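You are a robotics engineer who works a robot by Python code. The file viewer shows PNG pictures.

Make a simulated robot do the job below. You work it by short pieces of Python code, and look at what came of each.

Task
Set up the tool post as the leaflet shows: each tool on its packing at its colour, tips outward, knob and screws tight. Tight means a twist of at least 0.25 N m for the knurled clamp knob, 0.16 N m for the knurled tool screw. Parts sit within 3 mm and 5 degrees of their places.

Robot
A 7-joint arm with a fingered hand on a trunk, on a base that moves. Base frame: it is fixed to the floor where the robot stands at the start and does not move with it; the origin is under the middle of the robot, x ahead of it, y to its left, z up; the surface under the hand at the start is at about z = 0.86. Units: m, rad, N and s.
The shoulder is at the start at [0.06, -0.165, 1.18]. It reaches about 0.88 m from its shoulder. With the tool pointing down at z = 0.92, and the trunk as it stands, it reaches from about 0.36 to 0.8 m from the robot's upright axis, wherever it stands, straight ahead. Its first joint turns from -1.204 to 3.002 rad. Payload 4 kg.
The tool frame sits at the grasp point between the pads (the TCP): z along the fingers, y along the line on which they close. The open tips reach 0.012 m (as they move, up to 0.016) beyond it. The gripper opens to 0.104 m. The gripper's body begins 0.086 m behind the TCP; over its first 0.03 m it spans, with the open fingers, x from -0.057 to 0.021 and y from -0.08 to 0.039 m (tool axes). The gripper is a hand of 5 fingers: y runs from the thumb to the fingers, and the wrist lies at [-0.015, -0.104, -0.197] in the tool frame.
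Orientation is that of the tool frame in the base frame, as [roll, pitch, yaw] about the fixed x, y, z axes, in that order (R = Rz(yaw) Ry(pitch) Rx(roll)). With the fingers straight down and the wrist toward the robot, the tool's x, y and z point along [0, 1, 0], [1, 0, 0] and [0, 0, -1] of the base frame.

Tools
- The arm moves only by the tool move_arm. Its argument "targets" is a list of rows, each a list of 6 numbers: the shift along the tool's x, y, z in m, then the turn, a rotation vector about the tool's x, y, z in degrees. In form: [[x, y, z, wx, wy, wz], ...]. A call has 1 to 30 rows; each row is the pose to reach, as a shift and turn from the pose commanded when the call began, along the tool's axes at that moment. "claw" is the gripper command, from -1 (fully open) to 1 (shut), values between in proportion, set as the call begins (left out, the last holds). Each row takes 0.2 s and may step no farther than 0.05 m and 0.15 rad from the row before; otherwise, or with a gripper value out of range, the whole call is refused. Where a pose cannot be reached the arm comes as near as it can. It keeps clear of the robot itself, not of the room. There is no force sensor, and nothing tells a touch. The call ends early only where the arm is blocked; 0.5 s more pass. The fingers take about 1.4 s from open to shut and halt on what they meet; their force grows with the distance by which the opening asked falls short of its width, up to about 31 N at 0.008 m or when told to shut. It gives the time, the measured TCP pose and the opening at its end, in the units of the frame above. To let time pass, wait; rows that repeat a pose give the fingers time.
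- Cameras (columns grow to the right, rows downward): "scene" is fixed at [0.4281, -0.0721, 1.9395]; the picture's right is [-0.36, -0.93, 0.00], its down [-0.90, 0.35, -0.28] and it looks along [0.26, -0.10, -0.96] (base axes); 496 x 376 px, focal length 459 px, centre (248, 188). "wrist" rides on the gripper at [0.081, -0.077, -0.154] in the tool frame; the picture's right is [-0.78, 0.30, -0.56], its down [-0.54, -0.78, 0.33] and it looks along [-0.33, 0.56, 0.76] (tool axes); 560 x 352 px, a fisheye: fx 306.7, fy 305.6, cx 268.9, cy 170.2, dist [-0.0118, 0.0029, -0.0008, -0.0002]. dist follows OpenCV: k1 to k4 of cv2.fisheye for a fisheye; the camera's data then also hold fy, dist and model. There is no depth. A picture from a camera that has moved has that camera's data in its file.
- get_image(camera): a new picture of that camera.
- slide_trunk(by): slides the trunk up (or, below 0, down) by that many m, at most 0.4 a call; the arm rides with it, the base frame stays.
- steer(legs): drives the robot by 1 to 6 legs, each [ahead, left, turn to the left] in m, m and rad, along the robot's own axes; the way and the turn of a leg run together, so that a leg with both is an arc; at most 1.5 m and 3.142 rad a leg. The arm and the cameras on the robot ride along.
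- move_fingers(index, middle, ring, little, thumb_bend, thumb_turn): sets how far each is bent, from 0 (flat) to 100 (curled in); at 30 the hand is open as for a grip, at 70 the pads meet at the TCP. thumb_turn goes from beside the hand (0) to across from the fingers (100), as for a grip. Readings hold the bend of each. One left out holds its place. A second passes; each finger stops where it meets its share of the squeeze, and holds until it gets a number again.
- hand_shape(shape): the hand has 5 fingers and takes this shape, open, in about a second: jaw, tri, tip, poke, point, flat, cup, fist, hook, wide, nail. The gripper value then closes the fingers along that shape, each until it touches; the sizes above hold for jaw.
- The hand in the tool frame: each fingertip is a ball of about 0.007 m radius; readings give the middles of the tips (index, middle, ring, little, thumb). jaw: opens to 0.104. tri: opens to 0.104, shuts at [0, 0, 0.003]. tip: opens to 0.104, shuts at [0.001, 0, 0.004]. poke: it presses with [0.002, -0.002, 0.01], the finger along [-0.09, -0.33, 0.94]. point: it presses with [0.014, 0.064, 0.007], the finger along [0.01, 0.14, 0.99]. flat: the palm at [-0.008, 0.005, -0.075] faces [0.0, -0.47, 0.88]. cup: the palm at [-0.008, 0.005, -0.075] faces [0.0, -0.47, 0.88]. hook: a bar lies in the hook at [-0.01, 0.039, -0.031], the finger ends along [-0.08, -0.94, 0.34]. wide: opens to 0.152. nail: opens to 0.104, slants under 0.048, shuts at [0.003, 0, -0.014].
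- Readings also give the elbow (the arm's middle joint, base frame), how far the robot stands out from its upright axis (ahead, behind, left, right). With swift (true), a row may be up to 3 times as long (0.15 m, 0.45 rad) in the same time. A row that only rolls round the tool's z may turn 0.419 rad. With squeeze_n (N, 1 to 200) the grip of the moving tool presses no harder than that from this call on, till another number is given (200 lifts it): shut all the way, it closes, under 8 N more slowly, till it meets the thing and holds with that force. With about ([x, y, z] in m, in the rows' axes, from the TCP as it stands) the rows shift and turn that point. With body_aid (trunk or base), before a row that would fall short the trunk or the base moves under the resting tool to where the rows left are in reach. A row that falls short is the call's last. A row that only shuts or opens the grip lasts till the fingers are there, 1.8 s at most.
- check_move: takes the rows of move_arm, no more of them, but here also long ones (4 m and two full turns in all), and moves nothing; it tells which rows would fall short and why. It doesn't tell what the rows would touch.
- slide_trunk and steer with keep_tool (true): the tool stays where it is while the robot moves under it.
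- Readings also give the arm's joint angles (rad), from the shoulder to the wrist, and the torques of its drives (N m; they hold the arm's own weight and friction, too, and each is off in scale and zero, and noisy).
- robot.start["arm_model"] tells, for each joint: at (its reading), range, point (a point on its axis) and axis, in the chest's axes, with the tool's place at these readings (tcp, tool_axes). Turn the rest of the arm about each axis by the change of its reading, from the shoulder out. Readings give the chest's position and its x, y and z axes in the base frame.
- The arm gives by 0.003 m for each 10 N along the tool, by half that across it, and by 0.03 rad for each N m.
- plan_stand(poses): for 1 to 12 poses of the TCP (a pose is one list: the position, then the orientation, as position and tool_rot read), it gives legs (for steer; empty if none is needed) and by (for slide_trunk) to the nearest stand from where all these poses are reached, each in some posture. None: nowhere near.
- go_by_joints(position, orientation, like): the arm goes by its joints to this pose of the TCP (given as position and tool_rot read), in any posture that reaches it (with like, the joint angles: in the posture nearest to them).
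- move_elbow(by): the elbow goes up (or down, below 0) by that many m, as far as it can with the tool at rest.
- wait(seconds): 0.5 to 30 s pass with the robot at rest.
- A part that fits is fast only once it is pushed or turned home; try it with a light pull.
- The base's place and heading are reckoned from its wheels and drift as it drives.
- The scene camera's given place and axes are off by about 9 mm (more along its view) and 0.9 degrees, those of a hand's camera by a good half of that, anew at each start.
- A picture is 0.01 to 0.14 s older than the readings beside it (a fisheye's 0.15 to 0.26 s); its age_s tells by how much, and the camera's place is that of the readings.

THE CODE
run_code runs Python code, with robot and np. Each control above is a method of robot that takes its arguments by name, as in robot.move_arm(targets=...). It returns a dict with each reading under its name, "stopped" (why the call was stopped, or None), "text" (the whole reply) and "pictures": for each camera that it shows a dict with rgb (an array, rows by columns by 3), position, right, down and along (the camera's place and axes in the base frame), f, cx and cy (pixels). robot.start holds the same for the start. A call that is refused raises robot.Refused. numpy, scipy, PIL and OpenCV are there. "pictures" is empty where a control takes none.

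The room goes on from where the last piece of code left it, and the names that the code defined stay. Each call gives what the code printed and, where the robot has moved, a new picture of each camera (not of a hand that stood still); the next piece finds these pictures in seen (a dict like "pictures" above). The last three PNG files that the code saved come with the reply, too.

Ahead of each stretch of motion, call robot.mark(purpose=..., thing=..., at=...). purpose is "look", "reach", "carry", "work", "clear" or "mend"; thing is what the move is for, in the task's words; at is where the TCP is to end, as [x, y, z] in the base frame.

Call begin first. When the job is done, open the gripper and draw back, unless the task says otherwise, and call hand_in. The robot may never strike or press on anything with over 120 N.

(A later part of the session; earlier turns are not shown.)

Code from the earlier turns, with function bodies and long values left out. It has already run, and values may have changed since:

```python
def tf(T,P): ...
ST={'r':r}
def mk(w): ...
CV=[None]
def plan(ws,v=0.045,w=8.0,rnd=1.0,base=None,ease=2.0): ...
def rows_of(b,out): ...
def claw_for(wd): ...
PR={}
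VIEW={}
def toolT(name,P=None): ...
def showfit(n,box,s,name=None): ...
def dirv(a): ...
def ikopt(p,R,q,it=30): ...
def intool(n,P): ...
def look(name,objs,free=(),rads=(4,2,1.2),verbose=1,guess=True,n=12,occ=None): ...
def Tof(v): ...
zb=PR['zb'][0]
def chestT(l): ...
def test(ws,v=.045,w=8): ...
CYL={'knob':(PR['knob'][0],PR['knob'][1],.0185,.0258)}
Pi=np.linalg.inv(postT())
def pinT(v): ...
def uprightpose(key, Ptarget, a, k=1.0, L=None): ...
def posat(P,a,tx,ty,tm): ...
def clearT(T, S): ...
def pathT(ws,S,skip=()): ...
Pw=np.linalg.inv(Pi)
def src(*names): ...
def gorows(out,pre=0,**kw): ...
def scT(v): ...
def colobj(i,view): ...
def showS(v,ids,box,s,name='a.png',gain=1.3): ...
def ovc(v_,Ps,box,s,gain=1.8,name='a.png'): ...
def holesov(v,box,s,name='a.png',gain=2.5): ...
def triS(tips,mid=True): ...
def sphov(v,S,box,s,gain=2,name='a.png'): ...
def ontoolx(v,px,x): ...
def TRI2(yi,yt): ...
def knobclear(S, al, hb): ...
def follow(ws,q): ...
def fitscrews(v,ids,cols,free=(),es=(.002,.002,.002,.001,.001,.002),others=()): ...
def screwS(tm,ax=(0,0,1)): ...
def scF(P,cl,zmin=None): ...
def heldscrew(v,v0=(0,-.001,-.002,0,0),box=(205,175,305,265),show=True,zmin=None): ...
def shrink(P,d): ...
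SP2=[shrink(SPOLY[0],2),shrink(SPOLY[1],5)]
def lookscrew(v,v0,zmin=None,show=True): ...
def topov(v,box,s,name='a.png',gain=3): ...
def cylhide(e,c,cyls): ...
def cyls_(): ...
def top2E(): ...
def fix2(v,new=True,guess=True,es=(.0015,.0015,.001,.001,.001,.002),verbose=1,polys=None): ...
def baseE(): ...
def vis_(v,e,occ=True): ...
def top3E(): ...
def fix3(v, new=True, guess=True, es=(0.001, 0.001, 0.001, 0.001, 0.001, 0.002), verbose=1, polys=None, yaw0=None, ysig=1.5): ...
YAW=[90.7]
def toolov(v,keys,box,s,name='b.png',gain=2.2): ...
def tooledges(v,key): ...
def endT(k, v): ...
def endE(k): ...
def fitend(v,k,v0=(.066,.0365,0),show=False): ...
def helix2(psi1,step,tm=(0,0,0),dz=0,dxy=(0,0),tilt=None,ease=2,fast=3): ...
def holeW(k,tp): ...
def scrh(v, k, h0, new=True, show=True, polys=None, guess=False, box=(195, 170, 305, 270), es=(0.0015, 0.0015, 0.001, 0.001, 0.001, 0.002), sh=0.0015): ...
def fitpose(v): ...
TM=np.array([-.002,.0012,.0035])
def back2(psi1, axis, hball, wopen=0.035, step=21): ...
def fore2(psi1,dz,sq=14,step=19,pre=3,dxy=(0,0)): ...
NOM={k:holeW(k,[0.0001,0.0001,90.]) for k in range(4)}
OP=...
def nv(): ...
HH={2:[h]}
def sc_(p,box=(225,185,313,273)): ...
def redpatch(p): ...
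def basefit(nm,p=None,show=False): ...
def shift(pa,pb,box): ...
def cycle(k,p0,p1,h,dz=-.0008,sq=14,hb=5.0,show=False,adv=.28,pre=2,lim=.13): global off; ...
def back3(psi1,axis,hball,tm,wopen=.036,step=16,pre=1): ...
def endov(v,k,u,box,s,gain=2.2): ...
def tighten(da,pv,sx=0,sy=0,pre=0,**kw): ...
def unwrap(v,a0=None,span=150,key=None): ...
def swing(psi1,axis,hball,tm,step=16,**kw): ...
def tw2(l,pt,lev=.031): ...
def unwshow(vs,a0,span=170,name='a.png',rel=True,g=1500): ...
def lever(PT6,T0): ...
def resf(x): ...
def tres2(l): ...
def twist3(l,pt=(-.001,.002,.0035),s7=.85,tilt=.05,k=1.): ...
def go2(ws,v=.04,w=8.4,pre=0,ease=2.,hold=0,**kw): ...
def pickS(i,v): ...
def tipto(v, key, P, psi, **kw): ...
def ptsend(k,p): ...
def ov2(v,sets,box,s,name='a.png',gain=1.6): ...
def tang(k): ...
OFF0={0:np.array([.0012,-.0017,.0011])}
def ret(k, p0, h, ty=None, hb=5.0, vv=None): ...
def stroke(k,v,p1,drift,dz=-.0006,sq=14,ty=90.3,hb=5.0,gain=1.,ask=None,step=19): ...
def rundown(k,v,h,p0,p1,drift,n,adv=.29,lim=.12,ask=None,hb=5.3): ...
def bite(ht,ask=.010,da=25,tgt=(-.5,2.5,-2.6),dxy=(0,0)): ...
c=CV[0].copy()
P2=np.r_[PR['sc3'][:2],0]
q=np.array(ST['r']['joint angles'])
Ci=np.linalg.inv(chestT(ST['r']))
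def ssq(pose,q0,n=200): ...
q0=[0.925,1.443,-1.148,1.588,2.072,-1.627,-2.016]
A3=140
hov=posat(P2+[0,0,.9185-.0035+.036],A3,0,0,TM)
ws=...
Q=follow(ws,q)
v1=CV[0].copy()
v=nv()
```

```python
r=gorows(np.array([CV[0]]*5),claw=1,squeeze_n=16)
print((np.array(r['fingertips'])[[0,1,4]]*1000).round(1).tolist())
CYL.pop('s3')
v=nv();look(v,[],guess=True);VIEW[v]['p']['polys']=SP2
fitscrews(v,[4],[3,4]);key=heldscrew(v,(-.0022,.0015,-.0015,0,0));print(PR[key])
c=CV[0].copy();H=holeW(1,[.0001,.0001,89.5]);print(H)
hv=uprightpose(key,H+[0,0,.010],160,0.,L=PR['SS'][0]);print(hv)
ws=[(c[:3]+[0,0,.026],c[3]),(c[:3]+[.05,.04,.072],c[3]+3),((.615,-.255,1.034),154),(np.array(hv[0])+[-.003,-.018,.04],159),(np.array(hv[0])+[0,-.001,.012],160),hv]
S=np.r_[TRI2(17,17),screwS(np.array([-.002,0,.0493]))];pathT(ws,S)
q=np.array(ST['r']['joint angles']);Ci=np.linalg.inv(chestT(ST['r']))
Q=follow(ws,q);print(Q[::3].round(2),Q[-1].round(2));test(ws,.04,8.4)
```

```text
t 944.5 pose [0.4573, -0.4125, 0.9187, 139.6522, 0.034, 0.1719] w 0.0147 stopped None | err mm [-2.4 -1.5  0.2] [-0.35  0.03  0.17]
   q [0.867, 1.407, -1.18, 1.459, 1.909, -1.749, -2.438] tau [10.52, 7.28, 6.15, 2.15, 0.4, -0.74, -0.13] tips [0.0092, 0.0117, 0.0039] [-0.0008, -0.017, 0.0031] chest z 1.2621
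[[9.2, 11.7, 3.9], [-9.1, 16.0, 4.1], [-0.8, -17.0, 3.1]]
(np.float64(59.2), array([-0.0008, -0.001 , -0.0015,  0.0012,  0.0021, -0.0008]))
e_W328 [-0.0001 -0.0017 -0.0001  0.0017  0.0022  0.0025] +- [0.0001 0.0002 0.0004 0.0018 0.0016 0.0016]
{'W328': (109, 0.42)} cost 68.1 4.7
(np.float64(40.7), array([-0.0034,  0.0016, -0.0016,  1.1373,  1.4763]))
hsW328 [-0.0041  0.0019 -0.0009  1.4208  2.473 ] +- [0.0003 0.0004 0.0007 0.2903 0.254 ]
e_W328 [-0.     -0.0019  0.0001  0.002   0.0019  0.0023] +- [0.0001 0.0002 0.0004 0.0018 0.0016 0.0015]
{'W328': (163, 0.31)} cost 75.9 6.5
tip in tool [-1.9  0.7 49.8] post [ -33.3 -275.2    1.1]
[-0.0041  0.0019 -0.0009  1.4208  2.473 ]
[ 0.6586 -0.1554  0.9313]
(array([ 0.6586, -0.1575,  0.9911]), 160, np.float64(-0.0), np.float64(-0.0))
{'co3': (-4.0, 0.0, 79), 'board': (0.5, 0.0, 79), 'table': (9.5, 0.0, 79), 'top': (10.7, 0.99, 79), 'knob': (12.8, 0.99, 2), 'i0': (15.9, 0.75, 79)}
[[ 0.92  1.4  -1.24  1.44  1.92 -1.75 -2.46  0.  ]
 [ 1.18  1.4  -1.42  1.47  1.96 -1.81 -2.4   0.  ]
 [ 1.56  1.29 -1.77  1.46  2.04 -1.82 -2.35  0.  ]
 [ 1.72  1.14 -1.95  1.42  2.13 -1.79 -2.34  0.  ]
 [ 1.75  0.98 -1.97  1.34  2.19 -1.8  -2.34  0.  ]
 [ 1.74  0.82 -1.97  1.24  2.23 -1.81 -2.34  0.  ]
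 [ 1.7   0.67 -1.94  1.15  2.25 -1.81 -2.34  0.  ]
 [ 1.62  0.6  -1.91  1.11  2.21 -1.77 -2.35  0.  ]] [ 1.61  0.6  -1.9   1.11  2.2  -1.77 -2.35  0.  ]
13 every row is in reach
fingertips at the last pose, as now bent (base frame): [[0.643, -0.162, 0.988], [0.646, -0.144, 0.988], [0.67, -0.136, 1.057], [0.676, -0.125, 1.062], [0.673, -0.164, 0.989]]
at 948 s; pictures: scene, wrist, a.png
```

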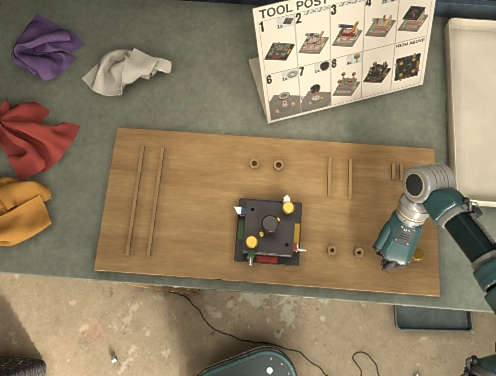

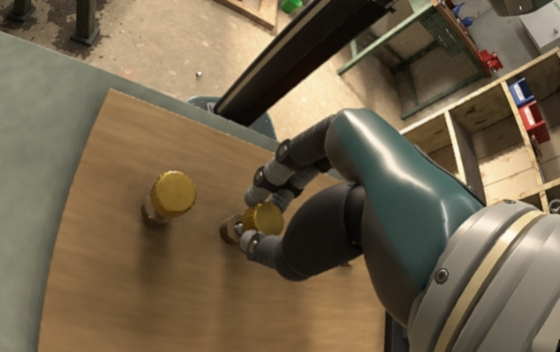

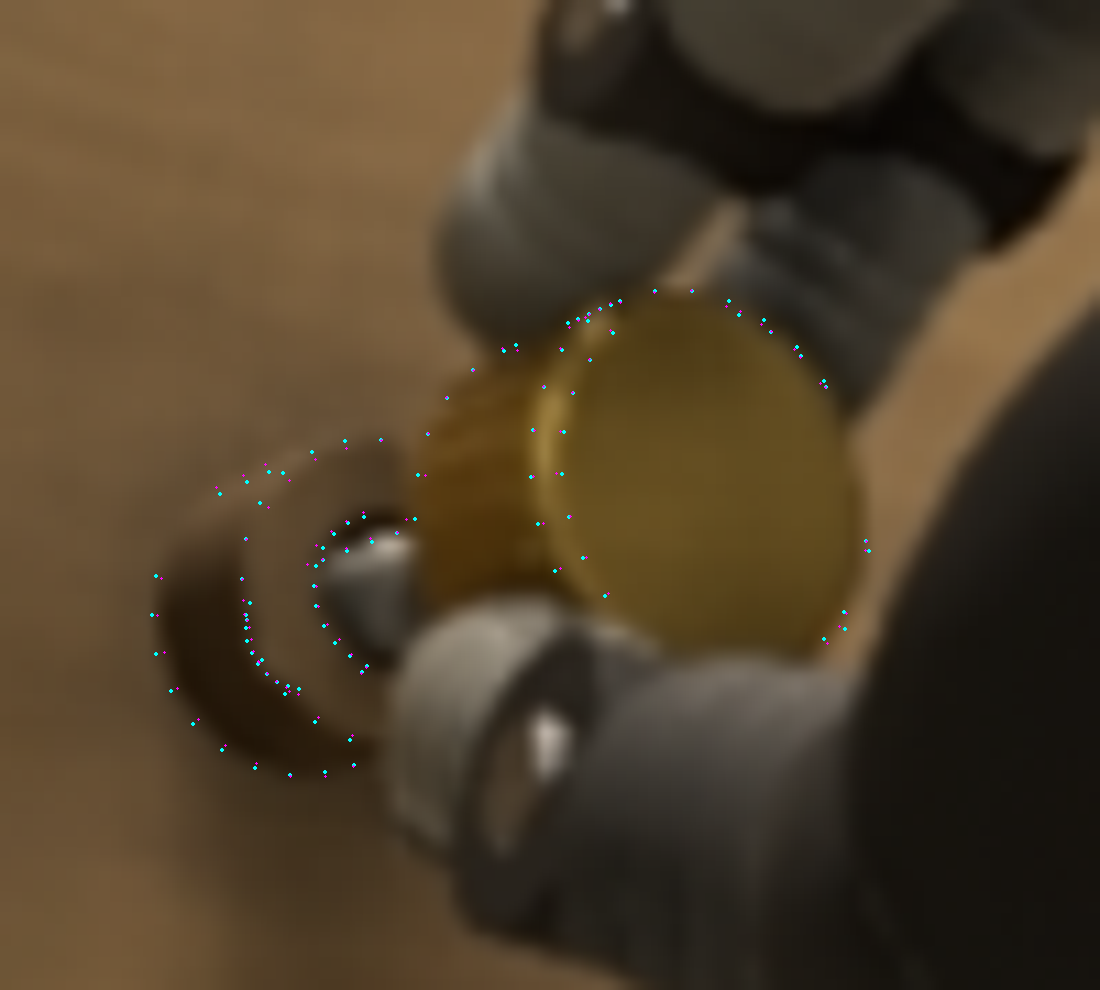

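```python
robot.mark(purpose='carry',thing='knurled tool screw',at=[float(x) for x in hv[0]])
r=go2(ws,v=[.012,.035,.04,.04,.022,.012],w=8.)
v=nv();YAW[0]=89.5;tp=fix3(v,guess=False,polys=SP2,es=(.003,.003,.003,.001,.001,.002),ysig=2.5);key=heldscrew(v,(-.003,.0015,-.0015,.5,1.));print(PR[key],PR[tp],PR['e_'+v])
H=holeW(1,PR[tp]);print('hole post',(tf(Pi,H)*1000).round(1));showfit(v,(60,100,360,352),4,'b.png')
```

```text
t 951.0 pose [0.6587, -0.1567, 0.992, 159.7056, 0.034, -0.1719] w 0.0149 stopped None | err mm [0.1 0.8 0.9] [-0.29  0.03 -0.17]
   q [1.491, 0.63, -1.644, 1.129, 2.046, -1.862, -2.265] tau [22.93, -0.95, 6.34, 1.37, 0.49, -0.59, -0.11] tips [0.0087, 0.0102, 0.0044] [-0.0009, -0.0172, 0.0029] chest z 1.2604
tpW329 [ 0.0004 -0.0001 88.8438] +- [0.0001 0.0001 0.1326]
e_W329 [ 0.002  -0.0023  0.0007  0.0003  0.0006 -0.0001] +- [0.0002 0.0002 0.0002 0.0017 0.0018 0.0013]
{'W329': (164, 0.1)} cost 32.3 5.6
(np.float64(43.5), array([-0.004 ,  0.001 , -0.0015,  0.2128,  0.7973]))
hsW329 [-0.0037  0.001  -0.0008 -0.2257 -0.1873] +- [0.0003 0.0004 0.0007 0.2857 0.2205]
e_W329 [ 0.002  -0.0023  0.0007  0.0002  0.0004 -0.0002] +- [0.0002 0.0002 0.0002 0.0015 0.0014 0.0011]
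{'W329': (218, 0.11)} cost 44.3 5.2
tip in tool [-3.8  1.2 50. ] post [40.  44.1 73.4]
[-0.0037  0.001  -0.0008 -0.2257 -0.1873] [ 0.0004 -0.0001 88.8438] [ 0.002  -0.0023  0.0007  0.0002  0.0004 -0.0002]
hole post [37.7 41.3 61.8]
at 951 s; pictures: scene, wrist, a.png, b.png
```

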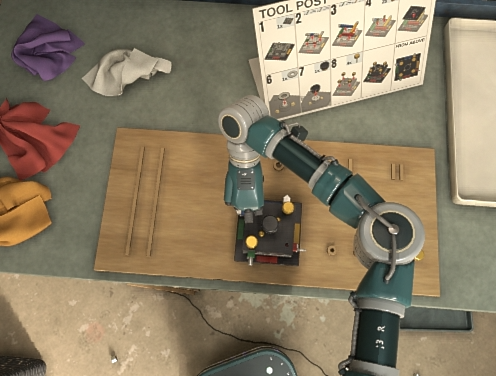

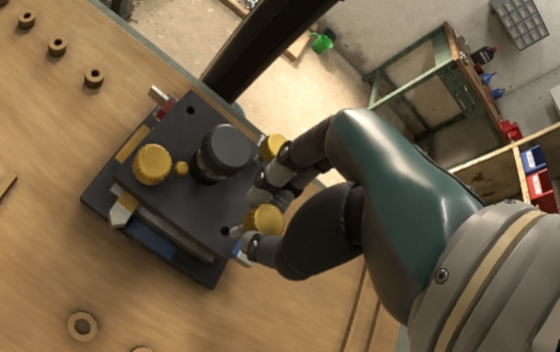

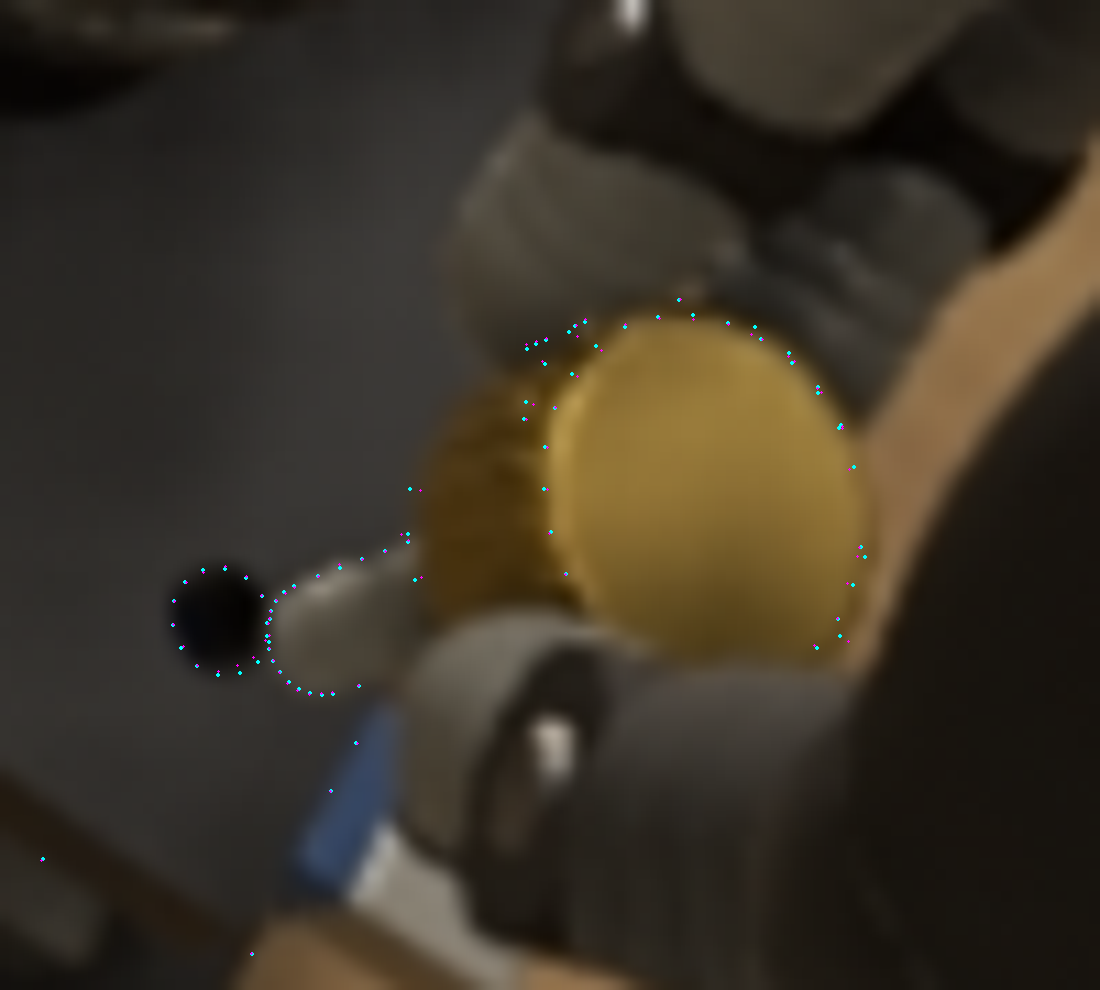

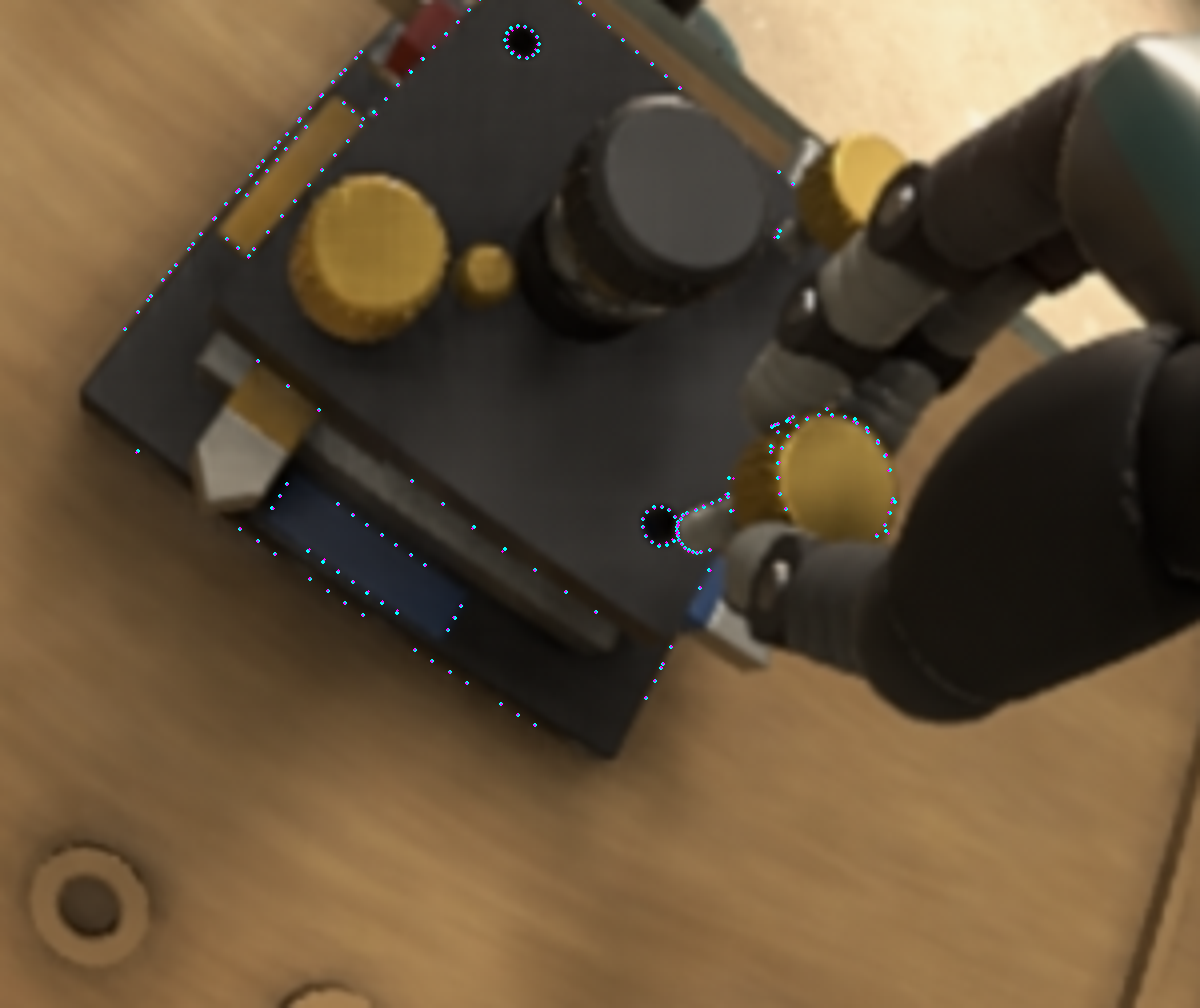

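```python
PR[key][:3]+=np.array([.0003,-.0003,-.0006])
u=tipto(v,key,H+[0,0,.002],160);print(u,fitpose(v)-CV[0])
r=go2([(u[:3],u[3],u[4],u[5])],v=.006,w=2,ease=1.5)
k0=PR[key].copy();v=nv();YAW[0]=88.8;tp=fix3(v,guess=True,polys=SP2);key=heldscrew(v,k0,zmin=-.052);print(PR[key],PR[tp],PR['e_'+v])
H=holeW(1,PR[tp]);print('hole post',(tf(Pi,H)*1000).round(1),'axis',(Pi@toolT(v)@pinT(PR[key]))[:3,2].round(3),'tip w/ k0',(tf(Pi@toolT(v)@pinT(k0),[0,0,-PR['SS'][0]])*1000).round(1))
```

```text
[  0.6552  -0.1584   0.9808 160.       0.0875   0.264 ] [ 0.0033 -0.0014  0.0018  0.0718  0.1382 -0.0768]
t 952.0 pose [0.6532, -0.1582, 0.9828, 159.8774, -0.034, 0.3438] w 0.0149 stopped None | err mm [-2.   0.2  2. ] [-0.12 -0.12  0.08]
   q [1.473, 0.637, -1.646, 1.141, 2.035, -1.848, -2.262] tau [22.29, -0.84, 6.35, 1.2, 0.42, -0.67, -0.15] tips [0.0087, 0.0102, 0.0044] [-0.0009, -0.0172, 0.0029] chest z 1.2604
tpW330 [ 0.0004 -0.0001 88.7508] +- [0.0001 0.0001 0.1399]
e_W330 [ 0.0023 -0.0005  0.002   0.0004 -0.0002 -0.0009] +- [0.0002 0.0002 0.0003 0.0017 0.0018 0.0013]
{'W330': (151, 0.1)} cost 23.2 5.6
(np.float64(49.4), array([-0.004 ,  0.0007, -0.0015, -0.2396,  0.3953]))
hsW330 [-0.0039  0.0011 -0.0005 -0.198  -0.1601] +- [0.0004 0.0004 0.0007 0.2966 0.223 ]
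e_W330 [ 0.0024 -0.0005  0.002   0.0004 -0.0001 -0.0009] +- [0.0002 0.0002 0.0002 0.0016 0.0014 0.0011]
{'W330': (206, 0.1)} cost 40.0 5.3
tip in tool [-4.   1.3 50.2] post [36.7 41.7 63.5]
[-0.0039  0.0011 -0.0005 -0.198  -0.1601] [ 0.0004 -0.0001 88.7508] [ 0.0024 -0.0005  0.002   0.0004 -0.0001 -0.0009]
hole post [37.8 41.3 61.8] axis [0.002 0.004 1.   ] tip w/ k0 [37.1 41.3 64.3]
at 952 s; pictures: scene, wrist, a.png
```

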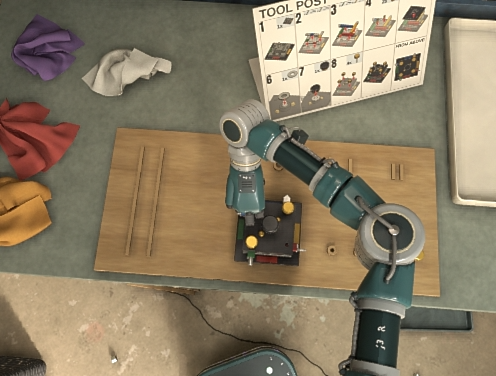

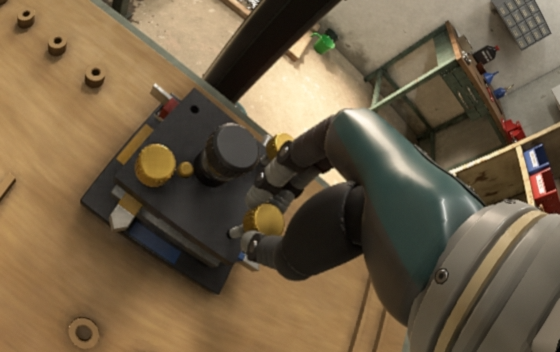

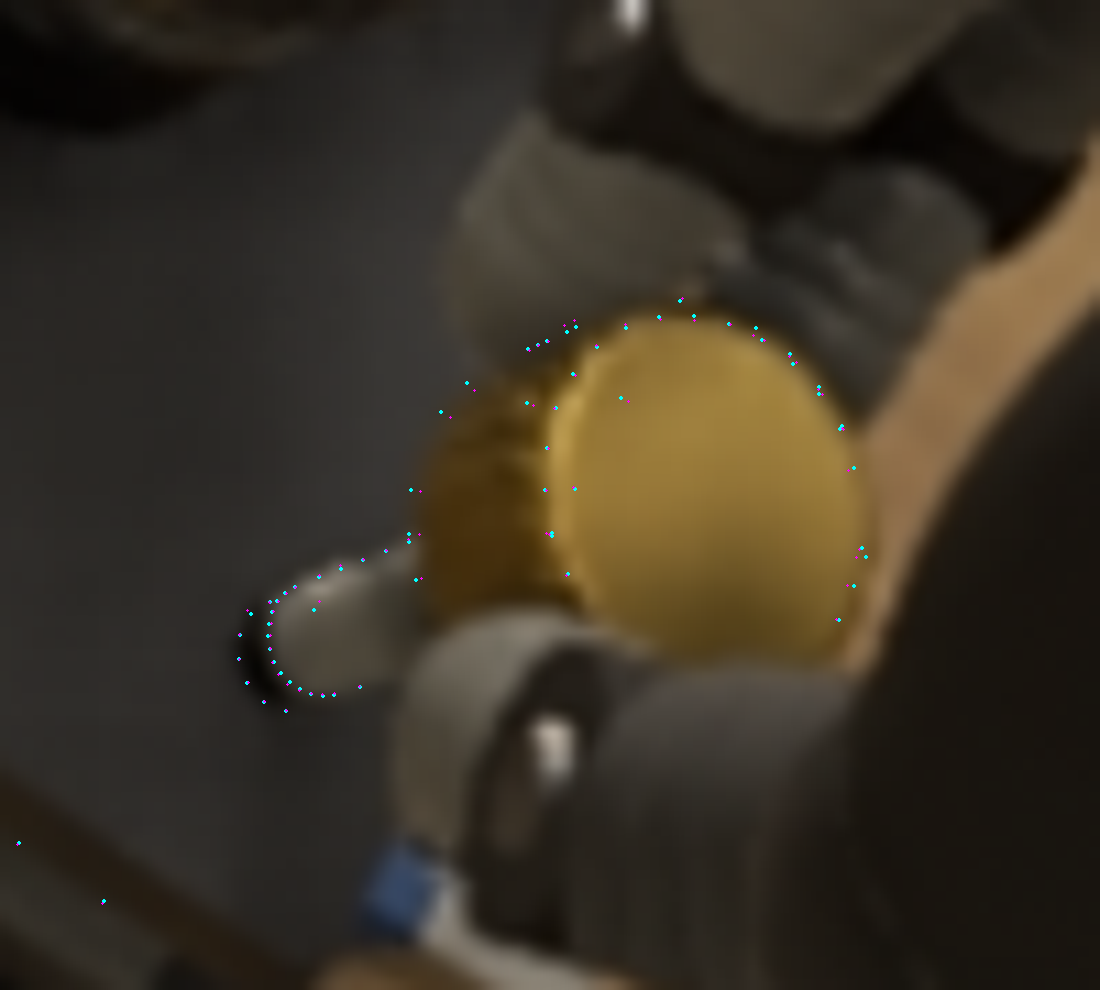

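```python
c=CV[0].copy();d=Pw[:3,:3]@np.array([.8,-.1,0])/1000
r=go2([(c[:3]+d+[0,0,-.0006],*c[3:]),(c[:3]+d+[0,0,-.008],*c[3:])],v=[.001,.002],ease=1.)
print(twist3(r)[0].round(2),(np.array(r['fingertips'])[[0,1,4]]*1000).round(1).tolist())
v=nv();tp=fix3(v,guess=True,polys=SP2);key=heldscrew(v,k0,zmin=-.043);print(PR[key],PR[tp],PR['e_'+v])
H=holeW(1,PR[tp]);print('hole post',(tf(Pi,H)*1000).round(1),'axis',(Pi@toolT(v)@pinT(PR[key]))[:3,2].round(3),'head',(tf(Pi@toolT(v)@pinT(PR[key]),[0,0,0])*1000).round(1))
```

```text
t 953.5 pose [0.6548, -0.1596, 0.9744, 159.8778, 0.0913, 0.3438] w 0.0145 stopped None | err mm [-1.1 -0.8  1.6] [-0.12  0.    0.08]
   q [1.459, 0.632, -1.646, 1.129, 2.025, -1.84, -2.274] tau [22.37, -1.12, 6.21, 1.2, 0.44, -0.72, -0.15] tips [0.0085, 0.0096, 0.0038] [-0.0009, -0.0172, 0.0029] chest z 1.2604
[-0.03 -0.1  -0.2  -0.01  0.   -0.04] [[8.5, 9.6, 3.8], [-8.0, 14.4, 4.2], [-0.9, -17.2, 2.9]]
tpW331 [ 0.0003 -0.0002 88.6333] +- [0.0002 0.0001 0.1453]
e_W331 [ 0.0031 -0.0001  0.0006  0.0012 -0.001  -0.0004] +- [0.0002 0.0002 0.0003 0.0017 0.0018 0.0013]
{'W331': (148, 0.11)} cost 25.7 6.1
(np.float64(38.8), array([-0.0037,  0.0005, -0.0012,  0.6204, -0.9963]))
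hsW331 [-0.0033  0.0001 -0.0014 -1.524  -2.4199] +- [0.0004 0.0005 0.0008 0.8182 0.6599]
e_W331 [ 0.0031 -0.0001  0.0006  0.0013 -0.0011 -0.0003] +- [0.0002 0.0001 0.0002 0.0016 0.0014 0.0011]
{'W331': (188, 0.11)} cost 36.3 5.6
tip in tool [-5.4  1.5 49.2] post [36.7 43.4 55.8]
[-0.0033  0.0001 -0.0014 -1.524  -2.4199] [ 0.0003 -0.0002 88.6333] [ 0.0031 -0.0001  0.0006  0.0013 -0.0011 -0.0003]
hole post [37.8 41.2 61.8] axis [ 0.028 -0.033  0.999] head [ 38.2  41.8 106.5]
at 953 s; pictures: scene, wrist, a.png
```

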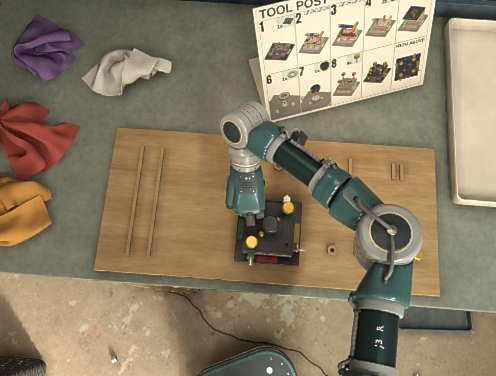

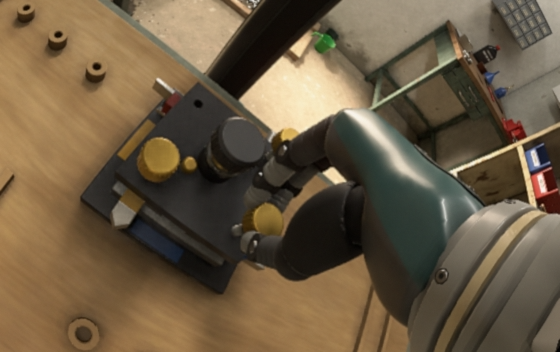

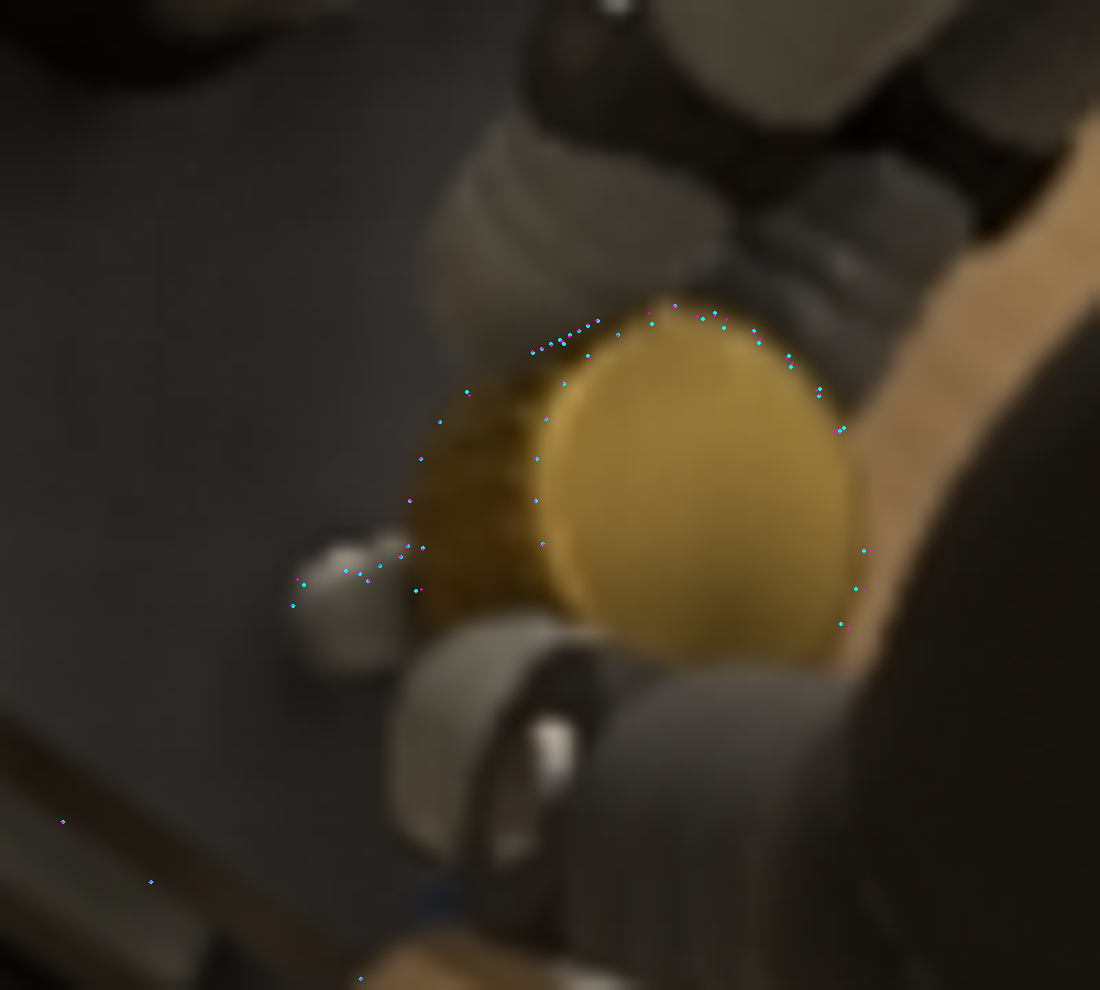

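```python
c=CV[0].copy();fp=fitpose(v)
for a in (165,160,110,60,55,50):
    P=mk(posat(np.r_[NOM[1][:2],zb+.0925],a,0,0,TM));print(a,[(round(d*1000,1),n) for d,n,i in clearT(Tof(P),TRI2(25,26))[:3]])
d=Pw[:3,:3]@np.array([-.3,-.4,0])/1000
tm=np.array([-.0034,.0005,.0035])
b,o1=plan([(c[:3]+d+[0,0,-.0048],*c[3:])],.0015,8,base=c,ease=1.)
CV[0]=o1[-1];o2=helix2(57,8.4,tm,dz=-.0015);CV[0]=c
print(robot.check_move(targets=rows_of(c,np.r_[o1,o2]))['text'].split('\n')[0])
q=np.array(ST['r']['joint angles'])
for x in o2[::3]:
    Tt=Ci@Tof(x);q,e,ps=ikopt(Tt[:3,3],Tt[:3,:3],q,20);print(x[3].round(),q.round(2))
```

```text
165 [(np.float64(-1.3), 'knob'), (np.float64(14.6), 'boss'), (np.float64(14.7), 'post')]
160 [(np.float64(1.4), 'knob'), (np.float64(15.4), 'boss'), (np.float64(16.8), 'post')]
110 [(np.float64(23.1), 'top'), (np.float64(26.8), 'knob'), (np.float64(30.2), 'i2')]
60 [(np.float64(4.5), 'knob'), (np.float64(17.5), 'boss'), (np.float64(20.0), 'post')]
55 [(np.float64(1.8), 'knob'), (np.float64(16.1), 'boss'), (np.float64(17.7), 'post')]
50 [(np.float64(-0.5), 'knob'), (np.float64(14.9), 'boss'), (np.float64(15.7), 'post')]
every row is in reach
156.0 [ 1.54  0.62 -1.85  1.11  2.17 -1.73 -2.29]
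132.0 [ 1.47  0.75 -1.7   1.2   2.18 -1.58 -1.93]
108.0 [ 1.38  0.89 -1.55  1.35  2.13 -1.37 -1.56]
85.0 [ 1.3   1.01 -1.47  1.54  2.02 -1.11 -1.14]
61.0 [ 1.27  1.11 -1.46  1.72  1.77 -0.87 -0.62]
at 953 s; pictures: scene, wrist
```

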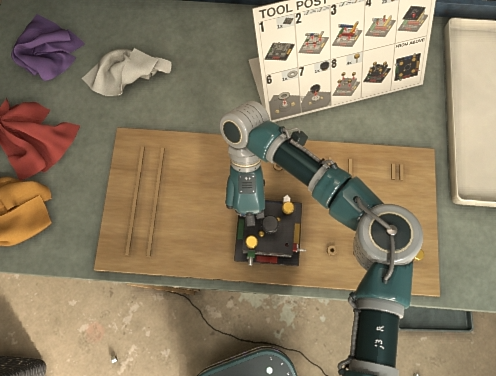

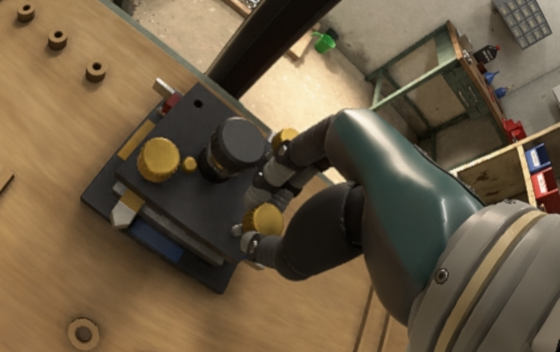

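```python
r=gorows(o1);print(twist3(r,pt=tm)[0].round(2))
v=nv();h=scrh(v,1,101.7,polys=SP2,guess=True,show=False);f0=fitpose(v)-CV[0];print(f0)
robot.mark(purpose='work',thing='knurled tool screw',at=[float(x) for x in CV[0][:3]])
r=gorows(helix2(58,8.4,tm,dz=-.0015,dxy=(.001,0),fast=1))
print(twist3(r,pt=tm)[0].round(2),(np.array(r['fingertips'])[[0,1,4]]*1000).round(1).tolist())
v=nv();h=scrh(v,1,101.,polys=SP2,guess=False,es=(.002,.002,.0015,.001,.001,.002));f1=fitpose(v)-CV[0];print(f1)
```

```text
t 954.5 pose [0.6546, -0.1612, 0.9712, 159.8778, 0.0913, 0.3438] w 0.0146 stopped None | err mm [-0.8 -2.2  3.2] [-0.12  0.    0.08]
   q [1.452, 0.63, -1.646, 1.127, 2.019, -1.834, -2.278] tau [22.92, -0.64, 6.22, 2.28, 0.63, -0.58, -0.1] tips [0.0096, 0.0119, 0.0039] [-0.0009, -0.0172, 0.0029] chest z 1.2604
[-0.82  0.74 -0.47  0.01 -0.    0.06]
W332 head top h 101.2 plate [ 0.3 -0.2] 89.08 off hole [0.5 0.3] cem 35.3 n 38 e [ 1.8 -0.9 -0.3] head in tool [-4.3  0.2 -1.3]
[ 0.0025 -0.0009  0.0014  0.0479  0.0593  0.0036]
t 957.6 pose [0.6531, -0.1552, 0.9698, 57.9376, -0.034, 0.4584] w 0.015 stopped None | err mm [-0.9 -0.9  3.3] [-0.06 -0.12  0.19]
   q [1.485, 1.115, -1.733, 1.752, 1.822, -0.761, -0.548] tau [15.66, 0.51, 6.52, 1.02, -0.07, 0.43, -0.16] tips [0.0096, 0.0119, 0.0039] [0.0, -0.0173, 0.0025] chest z 1.2605
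[-1.16 -2.17  1.97 -0.   -0.    0.04] [[9.6, 11.9, 3.9], [-7.9, 16.2, 3.3], [0.0, -17.3, 2.5]]
W333 head top h 100.7 plate [ 0.2 -1.2] 87.5 off hole [-0.1  0.3] cem 38.9 n 46 e [ 1.9 -3.3 -0.8] head in tool [-3.5  1.3 -1.8]
[ 0.0012 -0.0031  0.0019  0.3521 -0.2268  0.3261]
at 958 s; pictures: scene, wrist, a.png
```

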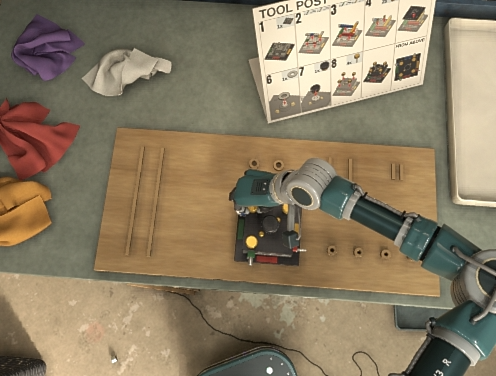

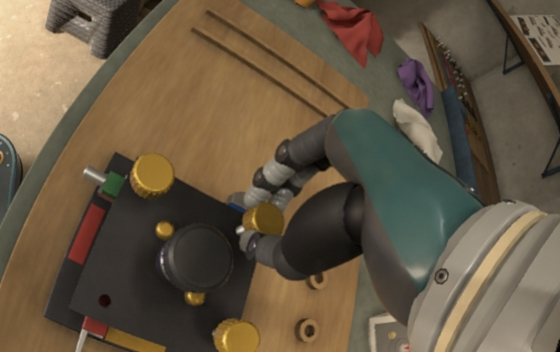

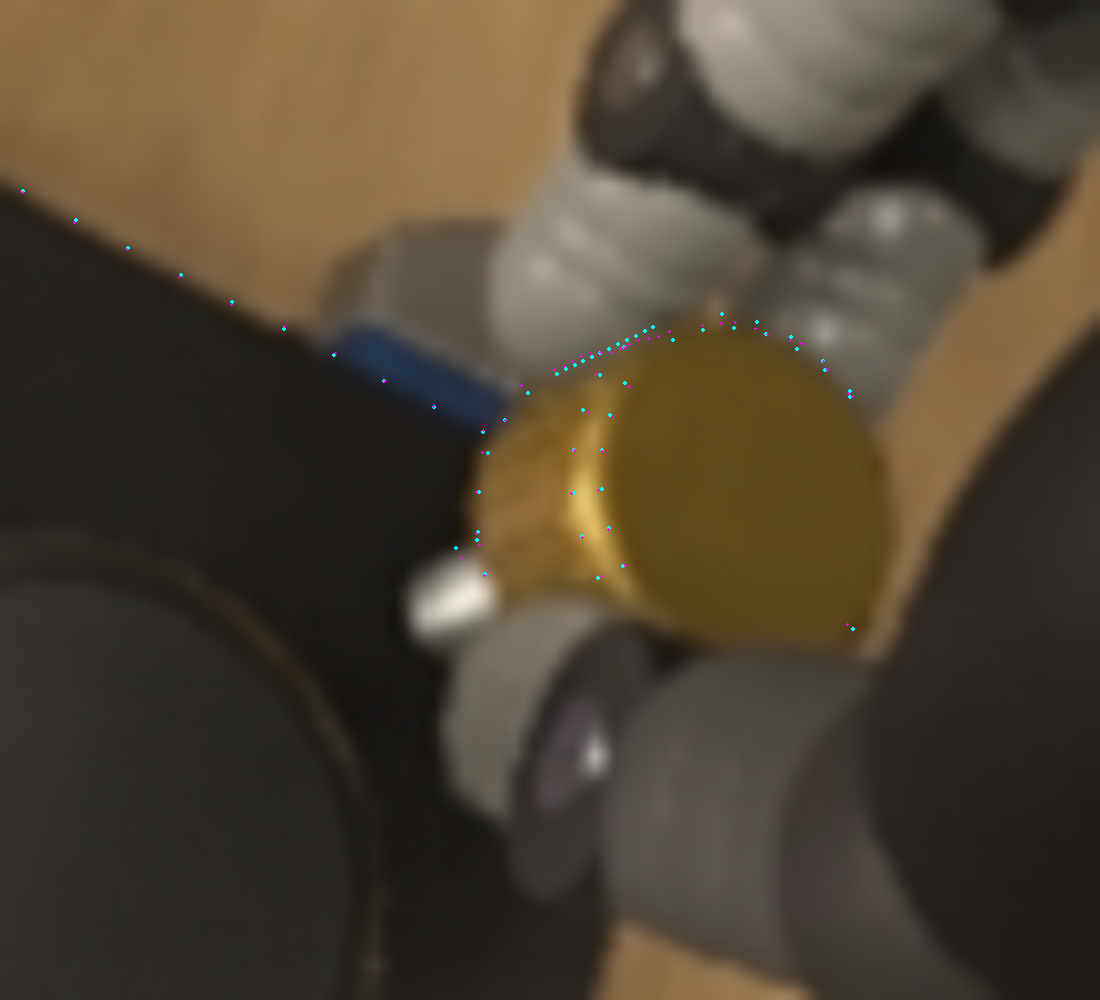

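```python
OFF0[1]=np.array([.0025,-.0009,.0014]);HH[1]=[]
v,h=ret(1,158,101.,hb=5.3)
v,h=rundown(1,v,101.,158,58,(.0013,.0022),4);print(h,HH[1])
```

```text
W334 head top h 99.6 plate [0.3 0. ] 88.95 off hole [0.1 0.1] cem 58.2 n 63 e [ 2.5  0.2 -0.5] head in tool [-3.5  1.8 -0.9]
     fit-cmd [ 2.5 -0.1  0.9]
t 962.6 twist 0.00 F [ 0.   3.5 -0.6] w 0.0164 tips [[8.7, 10.6, 4.5], [-9.8, 14.9, 3.9], [0.3, -17.7, 3.0]] shift [ 0.   1.6 -0.9] corr [-0.4  1. ] q2 1.112
W335 head top h 100.4 plate [0.3 0.2] 88.94 off hole [ 0.1 -0.2] cem 59.0 n 71 e [ 2.  -0.3 -1.2] head in tool [-0.7 -0.4 -1.4]
     fit-cmd [ 2.4 -0.2  1.2]
t 967.5 twist 0.06 F [0.3 3.7 0.1] w 0.0182 tips [[9.1, 13.4, 2.4], [-8.5, 15.7, 3.5], [-0.4, -17.9, 2.7]] shift [ 1.  -1.8 -0.4] corr [-0.4  0.9] q2 1.114
W336 head top h 100.6 plate [0.2 0.3] 89.2 off hole [ 0.2 -0.5] cem 60.5 n 69 e [ 0.4 -1.7  0.2] head in tool [-1.5  0.7 -2.3]
     fit-cmd [ 2.9 -1.1  1. ]
t 973.4 twist -0.03 F [ 1.3  2.1 -1.5] w 0.0151 tips [[8.4, 13.6, 3.6], [-7.6, 16.4, 3.7], [-1.6, -17.0, 3.0]] shift [ 0.3 -0.6  0.5] corr [-0.3  0.7] q2 1.112
W337 head top h 99.7 plate [-0.2  0.5] 91.11 off hole [0.1 0.1] cem 60.0 n 68 e [ 1.9  2.  -0.6] head in tool [-2.3  0.6 -2.3]
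     fit-cmd [1.7 0.6 0.2]
t 979.2 twist 0.06 F [-4.   5.3 -0.8] w 0.0154 tips [[8.7, 11.9, 3.7], [-8.8, 16.2, 4.4], [1.4, -16.6, 3.9]] shift [0.6 0.1 0.5] corr [ 0.4 -0.8] q2 1.107
W338 head top h 99.0 plate [0.  0.7] 90.75 off hole [-0.  -0.2] cem 58.3 n 70 e [1.9 0.2 1.6] head in tool [-1.9  1.8 -0.7]
     fit-cmd [2.8 0.4 1.2]
99.47088827817504 [99.6, 100.4, 100.6, 99.7, 99.0]
at 982 s; pictures: scene, wrist, a.png
```

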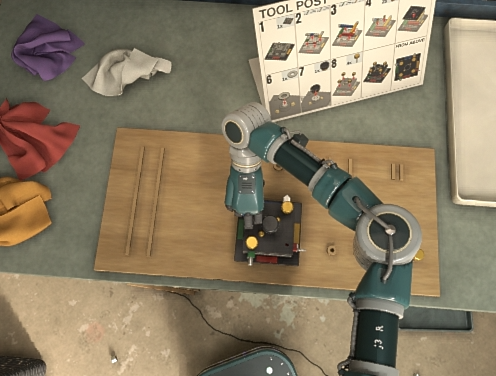

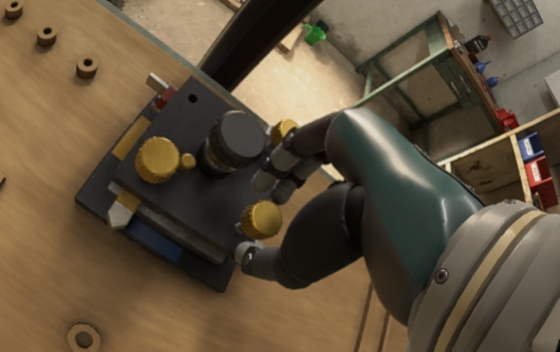

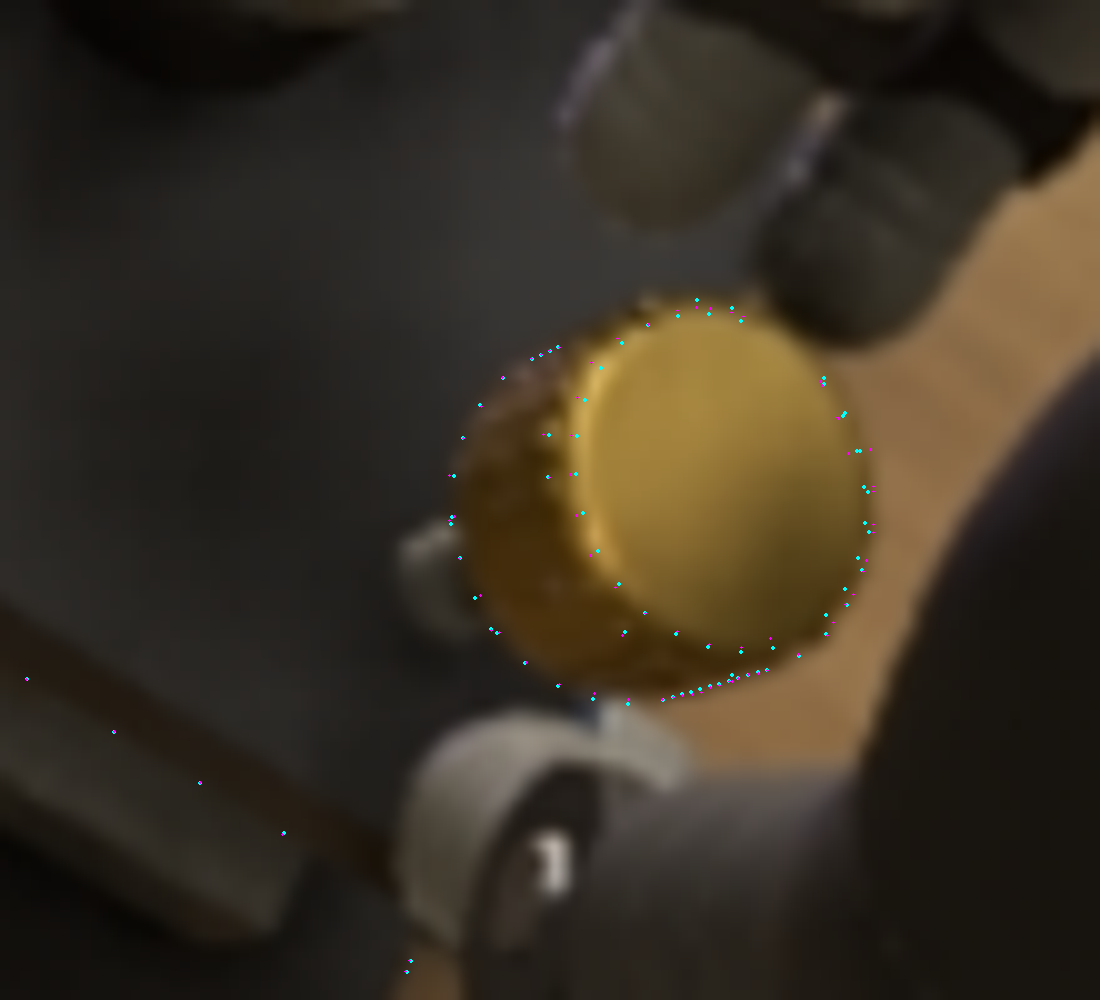

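```python
v,h=rundown(1,v,h,158,58,(.0005,.0012),4);print(h,HH[1])
```

```text
t 984.7 twist -0.01 F [-2.6  1.2 -0.6] w 0.019 tips [[8.6, 12.8, 2.4], [-7.7, 17.1, 4.2], [-0.1, -15.7, 1.6]] shift [-0.6  0.1 -1. ] corr [ 0.3 -0.6] q2 1.114
W339 head top h 99.1 plate [0.2 0.6] 90.03 off hole [ 0.3 -0.2] cem 58.6 n 62 e [ 2.6  0.7 -0.6] head in tool [-2.5  0.8 -2.4]
     fit-cmd [ 2.6 -0.4  0.1]
t 990.5 twist -0.01 F [ 0.8  0.8 -1. ] w 0.0164 tips [[8.8, 12.6, 4.4], [-8.6, 17.3, 4.2], [-0.7, -16.7, 3.0]] shift [0.6 0.4 0.6] corr [-0.  0.] q2 1.114
W340 head top h 98.9 plate [0.3 0.5] 89.91 off hole [ 0.2 -0.3] cem 59.7 n 68 e [ 2.4  0.6 -0.5] head in tool [-2.7  0.6 -2.4]
     fit-cmd [ 2.4 -0.9  0.1]
t 996.5 twist 0.03 F [ 0.7  0.2 -0.9] w 0.0178 tips [[8.6, 12.9, 2.7], [-8.6, 15.5, 3.8], [0.8, -15.2, 2.7]] shift [0.8 0.4 0.6] corr [-0.1  0.1] q2 1.114
W341 head top h 98.3 plate [0.2 0.3] 90.03 off hole [ 0.1 -0.2] cem 57.3 n 68 e [ 2.6 -0.7 -0. ] head in tool [-1.2  0.5 -1.2]
     fit-cmd [2.5 0.2 0.7]
t 1002.1 twist 0.03 F [-3.   1.6 -0.8] w 0.0178 tips [[9.2, 12.1, 4.1], [-9.4, 17.8, 2.7], [0.1, -16.6, 1.6]] shift [ 0.4 -1.  -0.6] corr [-0.   0.1] q2 1.112
W342 head top h 97.3 plate [0.3 0.4] 89.09 off hole [0.2 0.2] cem 59.5 n 74 e [ 2.   2.4 -1.3] head in tool [-1.4 -0.3 -0.9]
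     fit-cmd [2.2 0.2 0.5]
97.91965332391717 [99.6, 100.4, 100.6, 99.7, 99.0, 99.1, 98.9, 98.3, 97.3]
at 1005 s; pictures: scene, wrist, a.png
```

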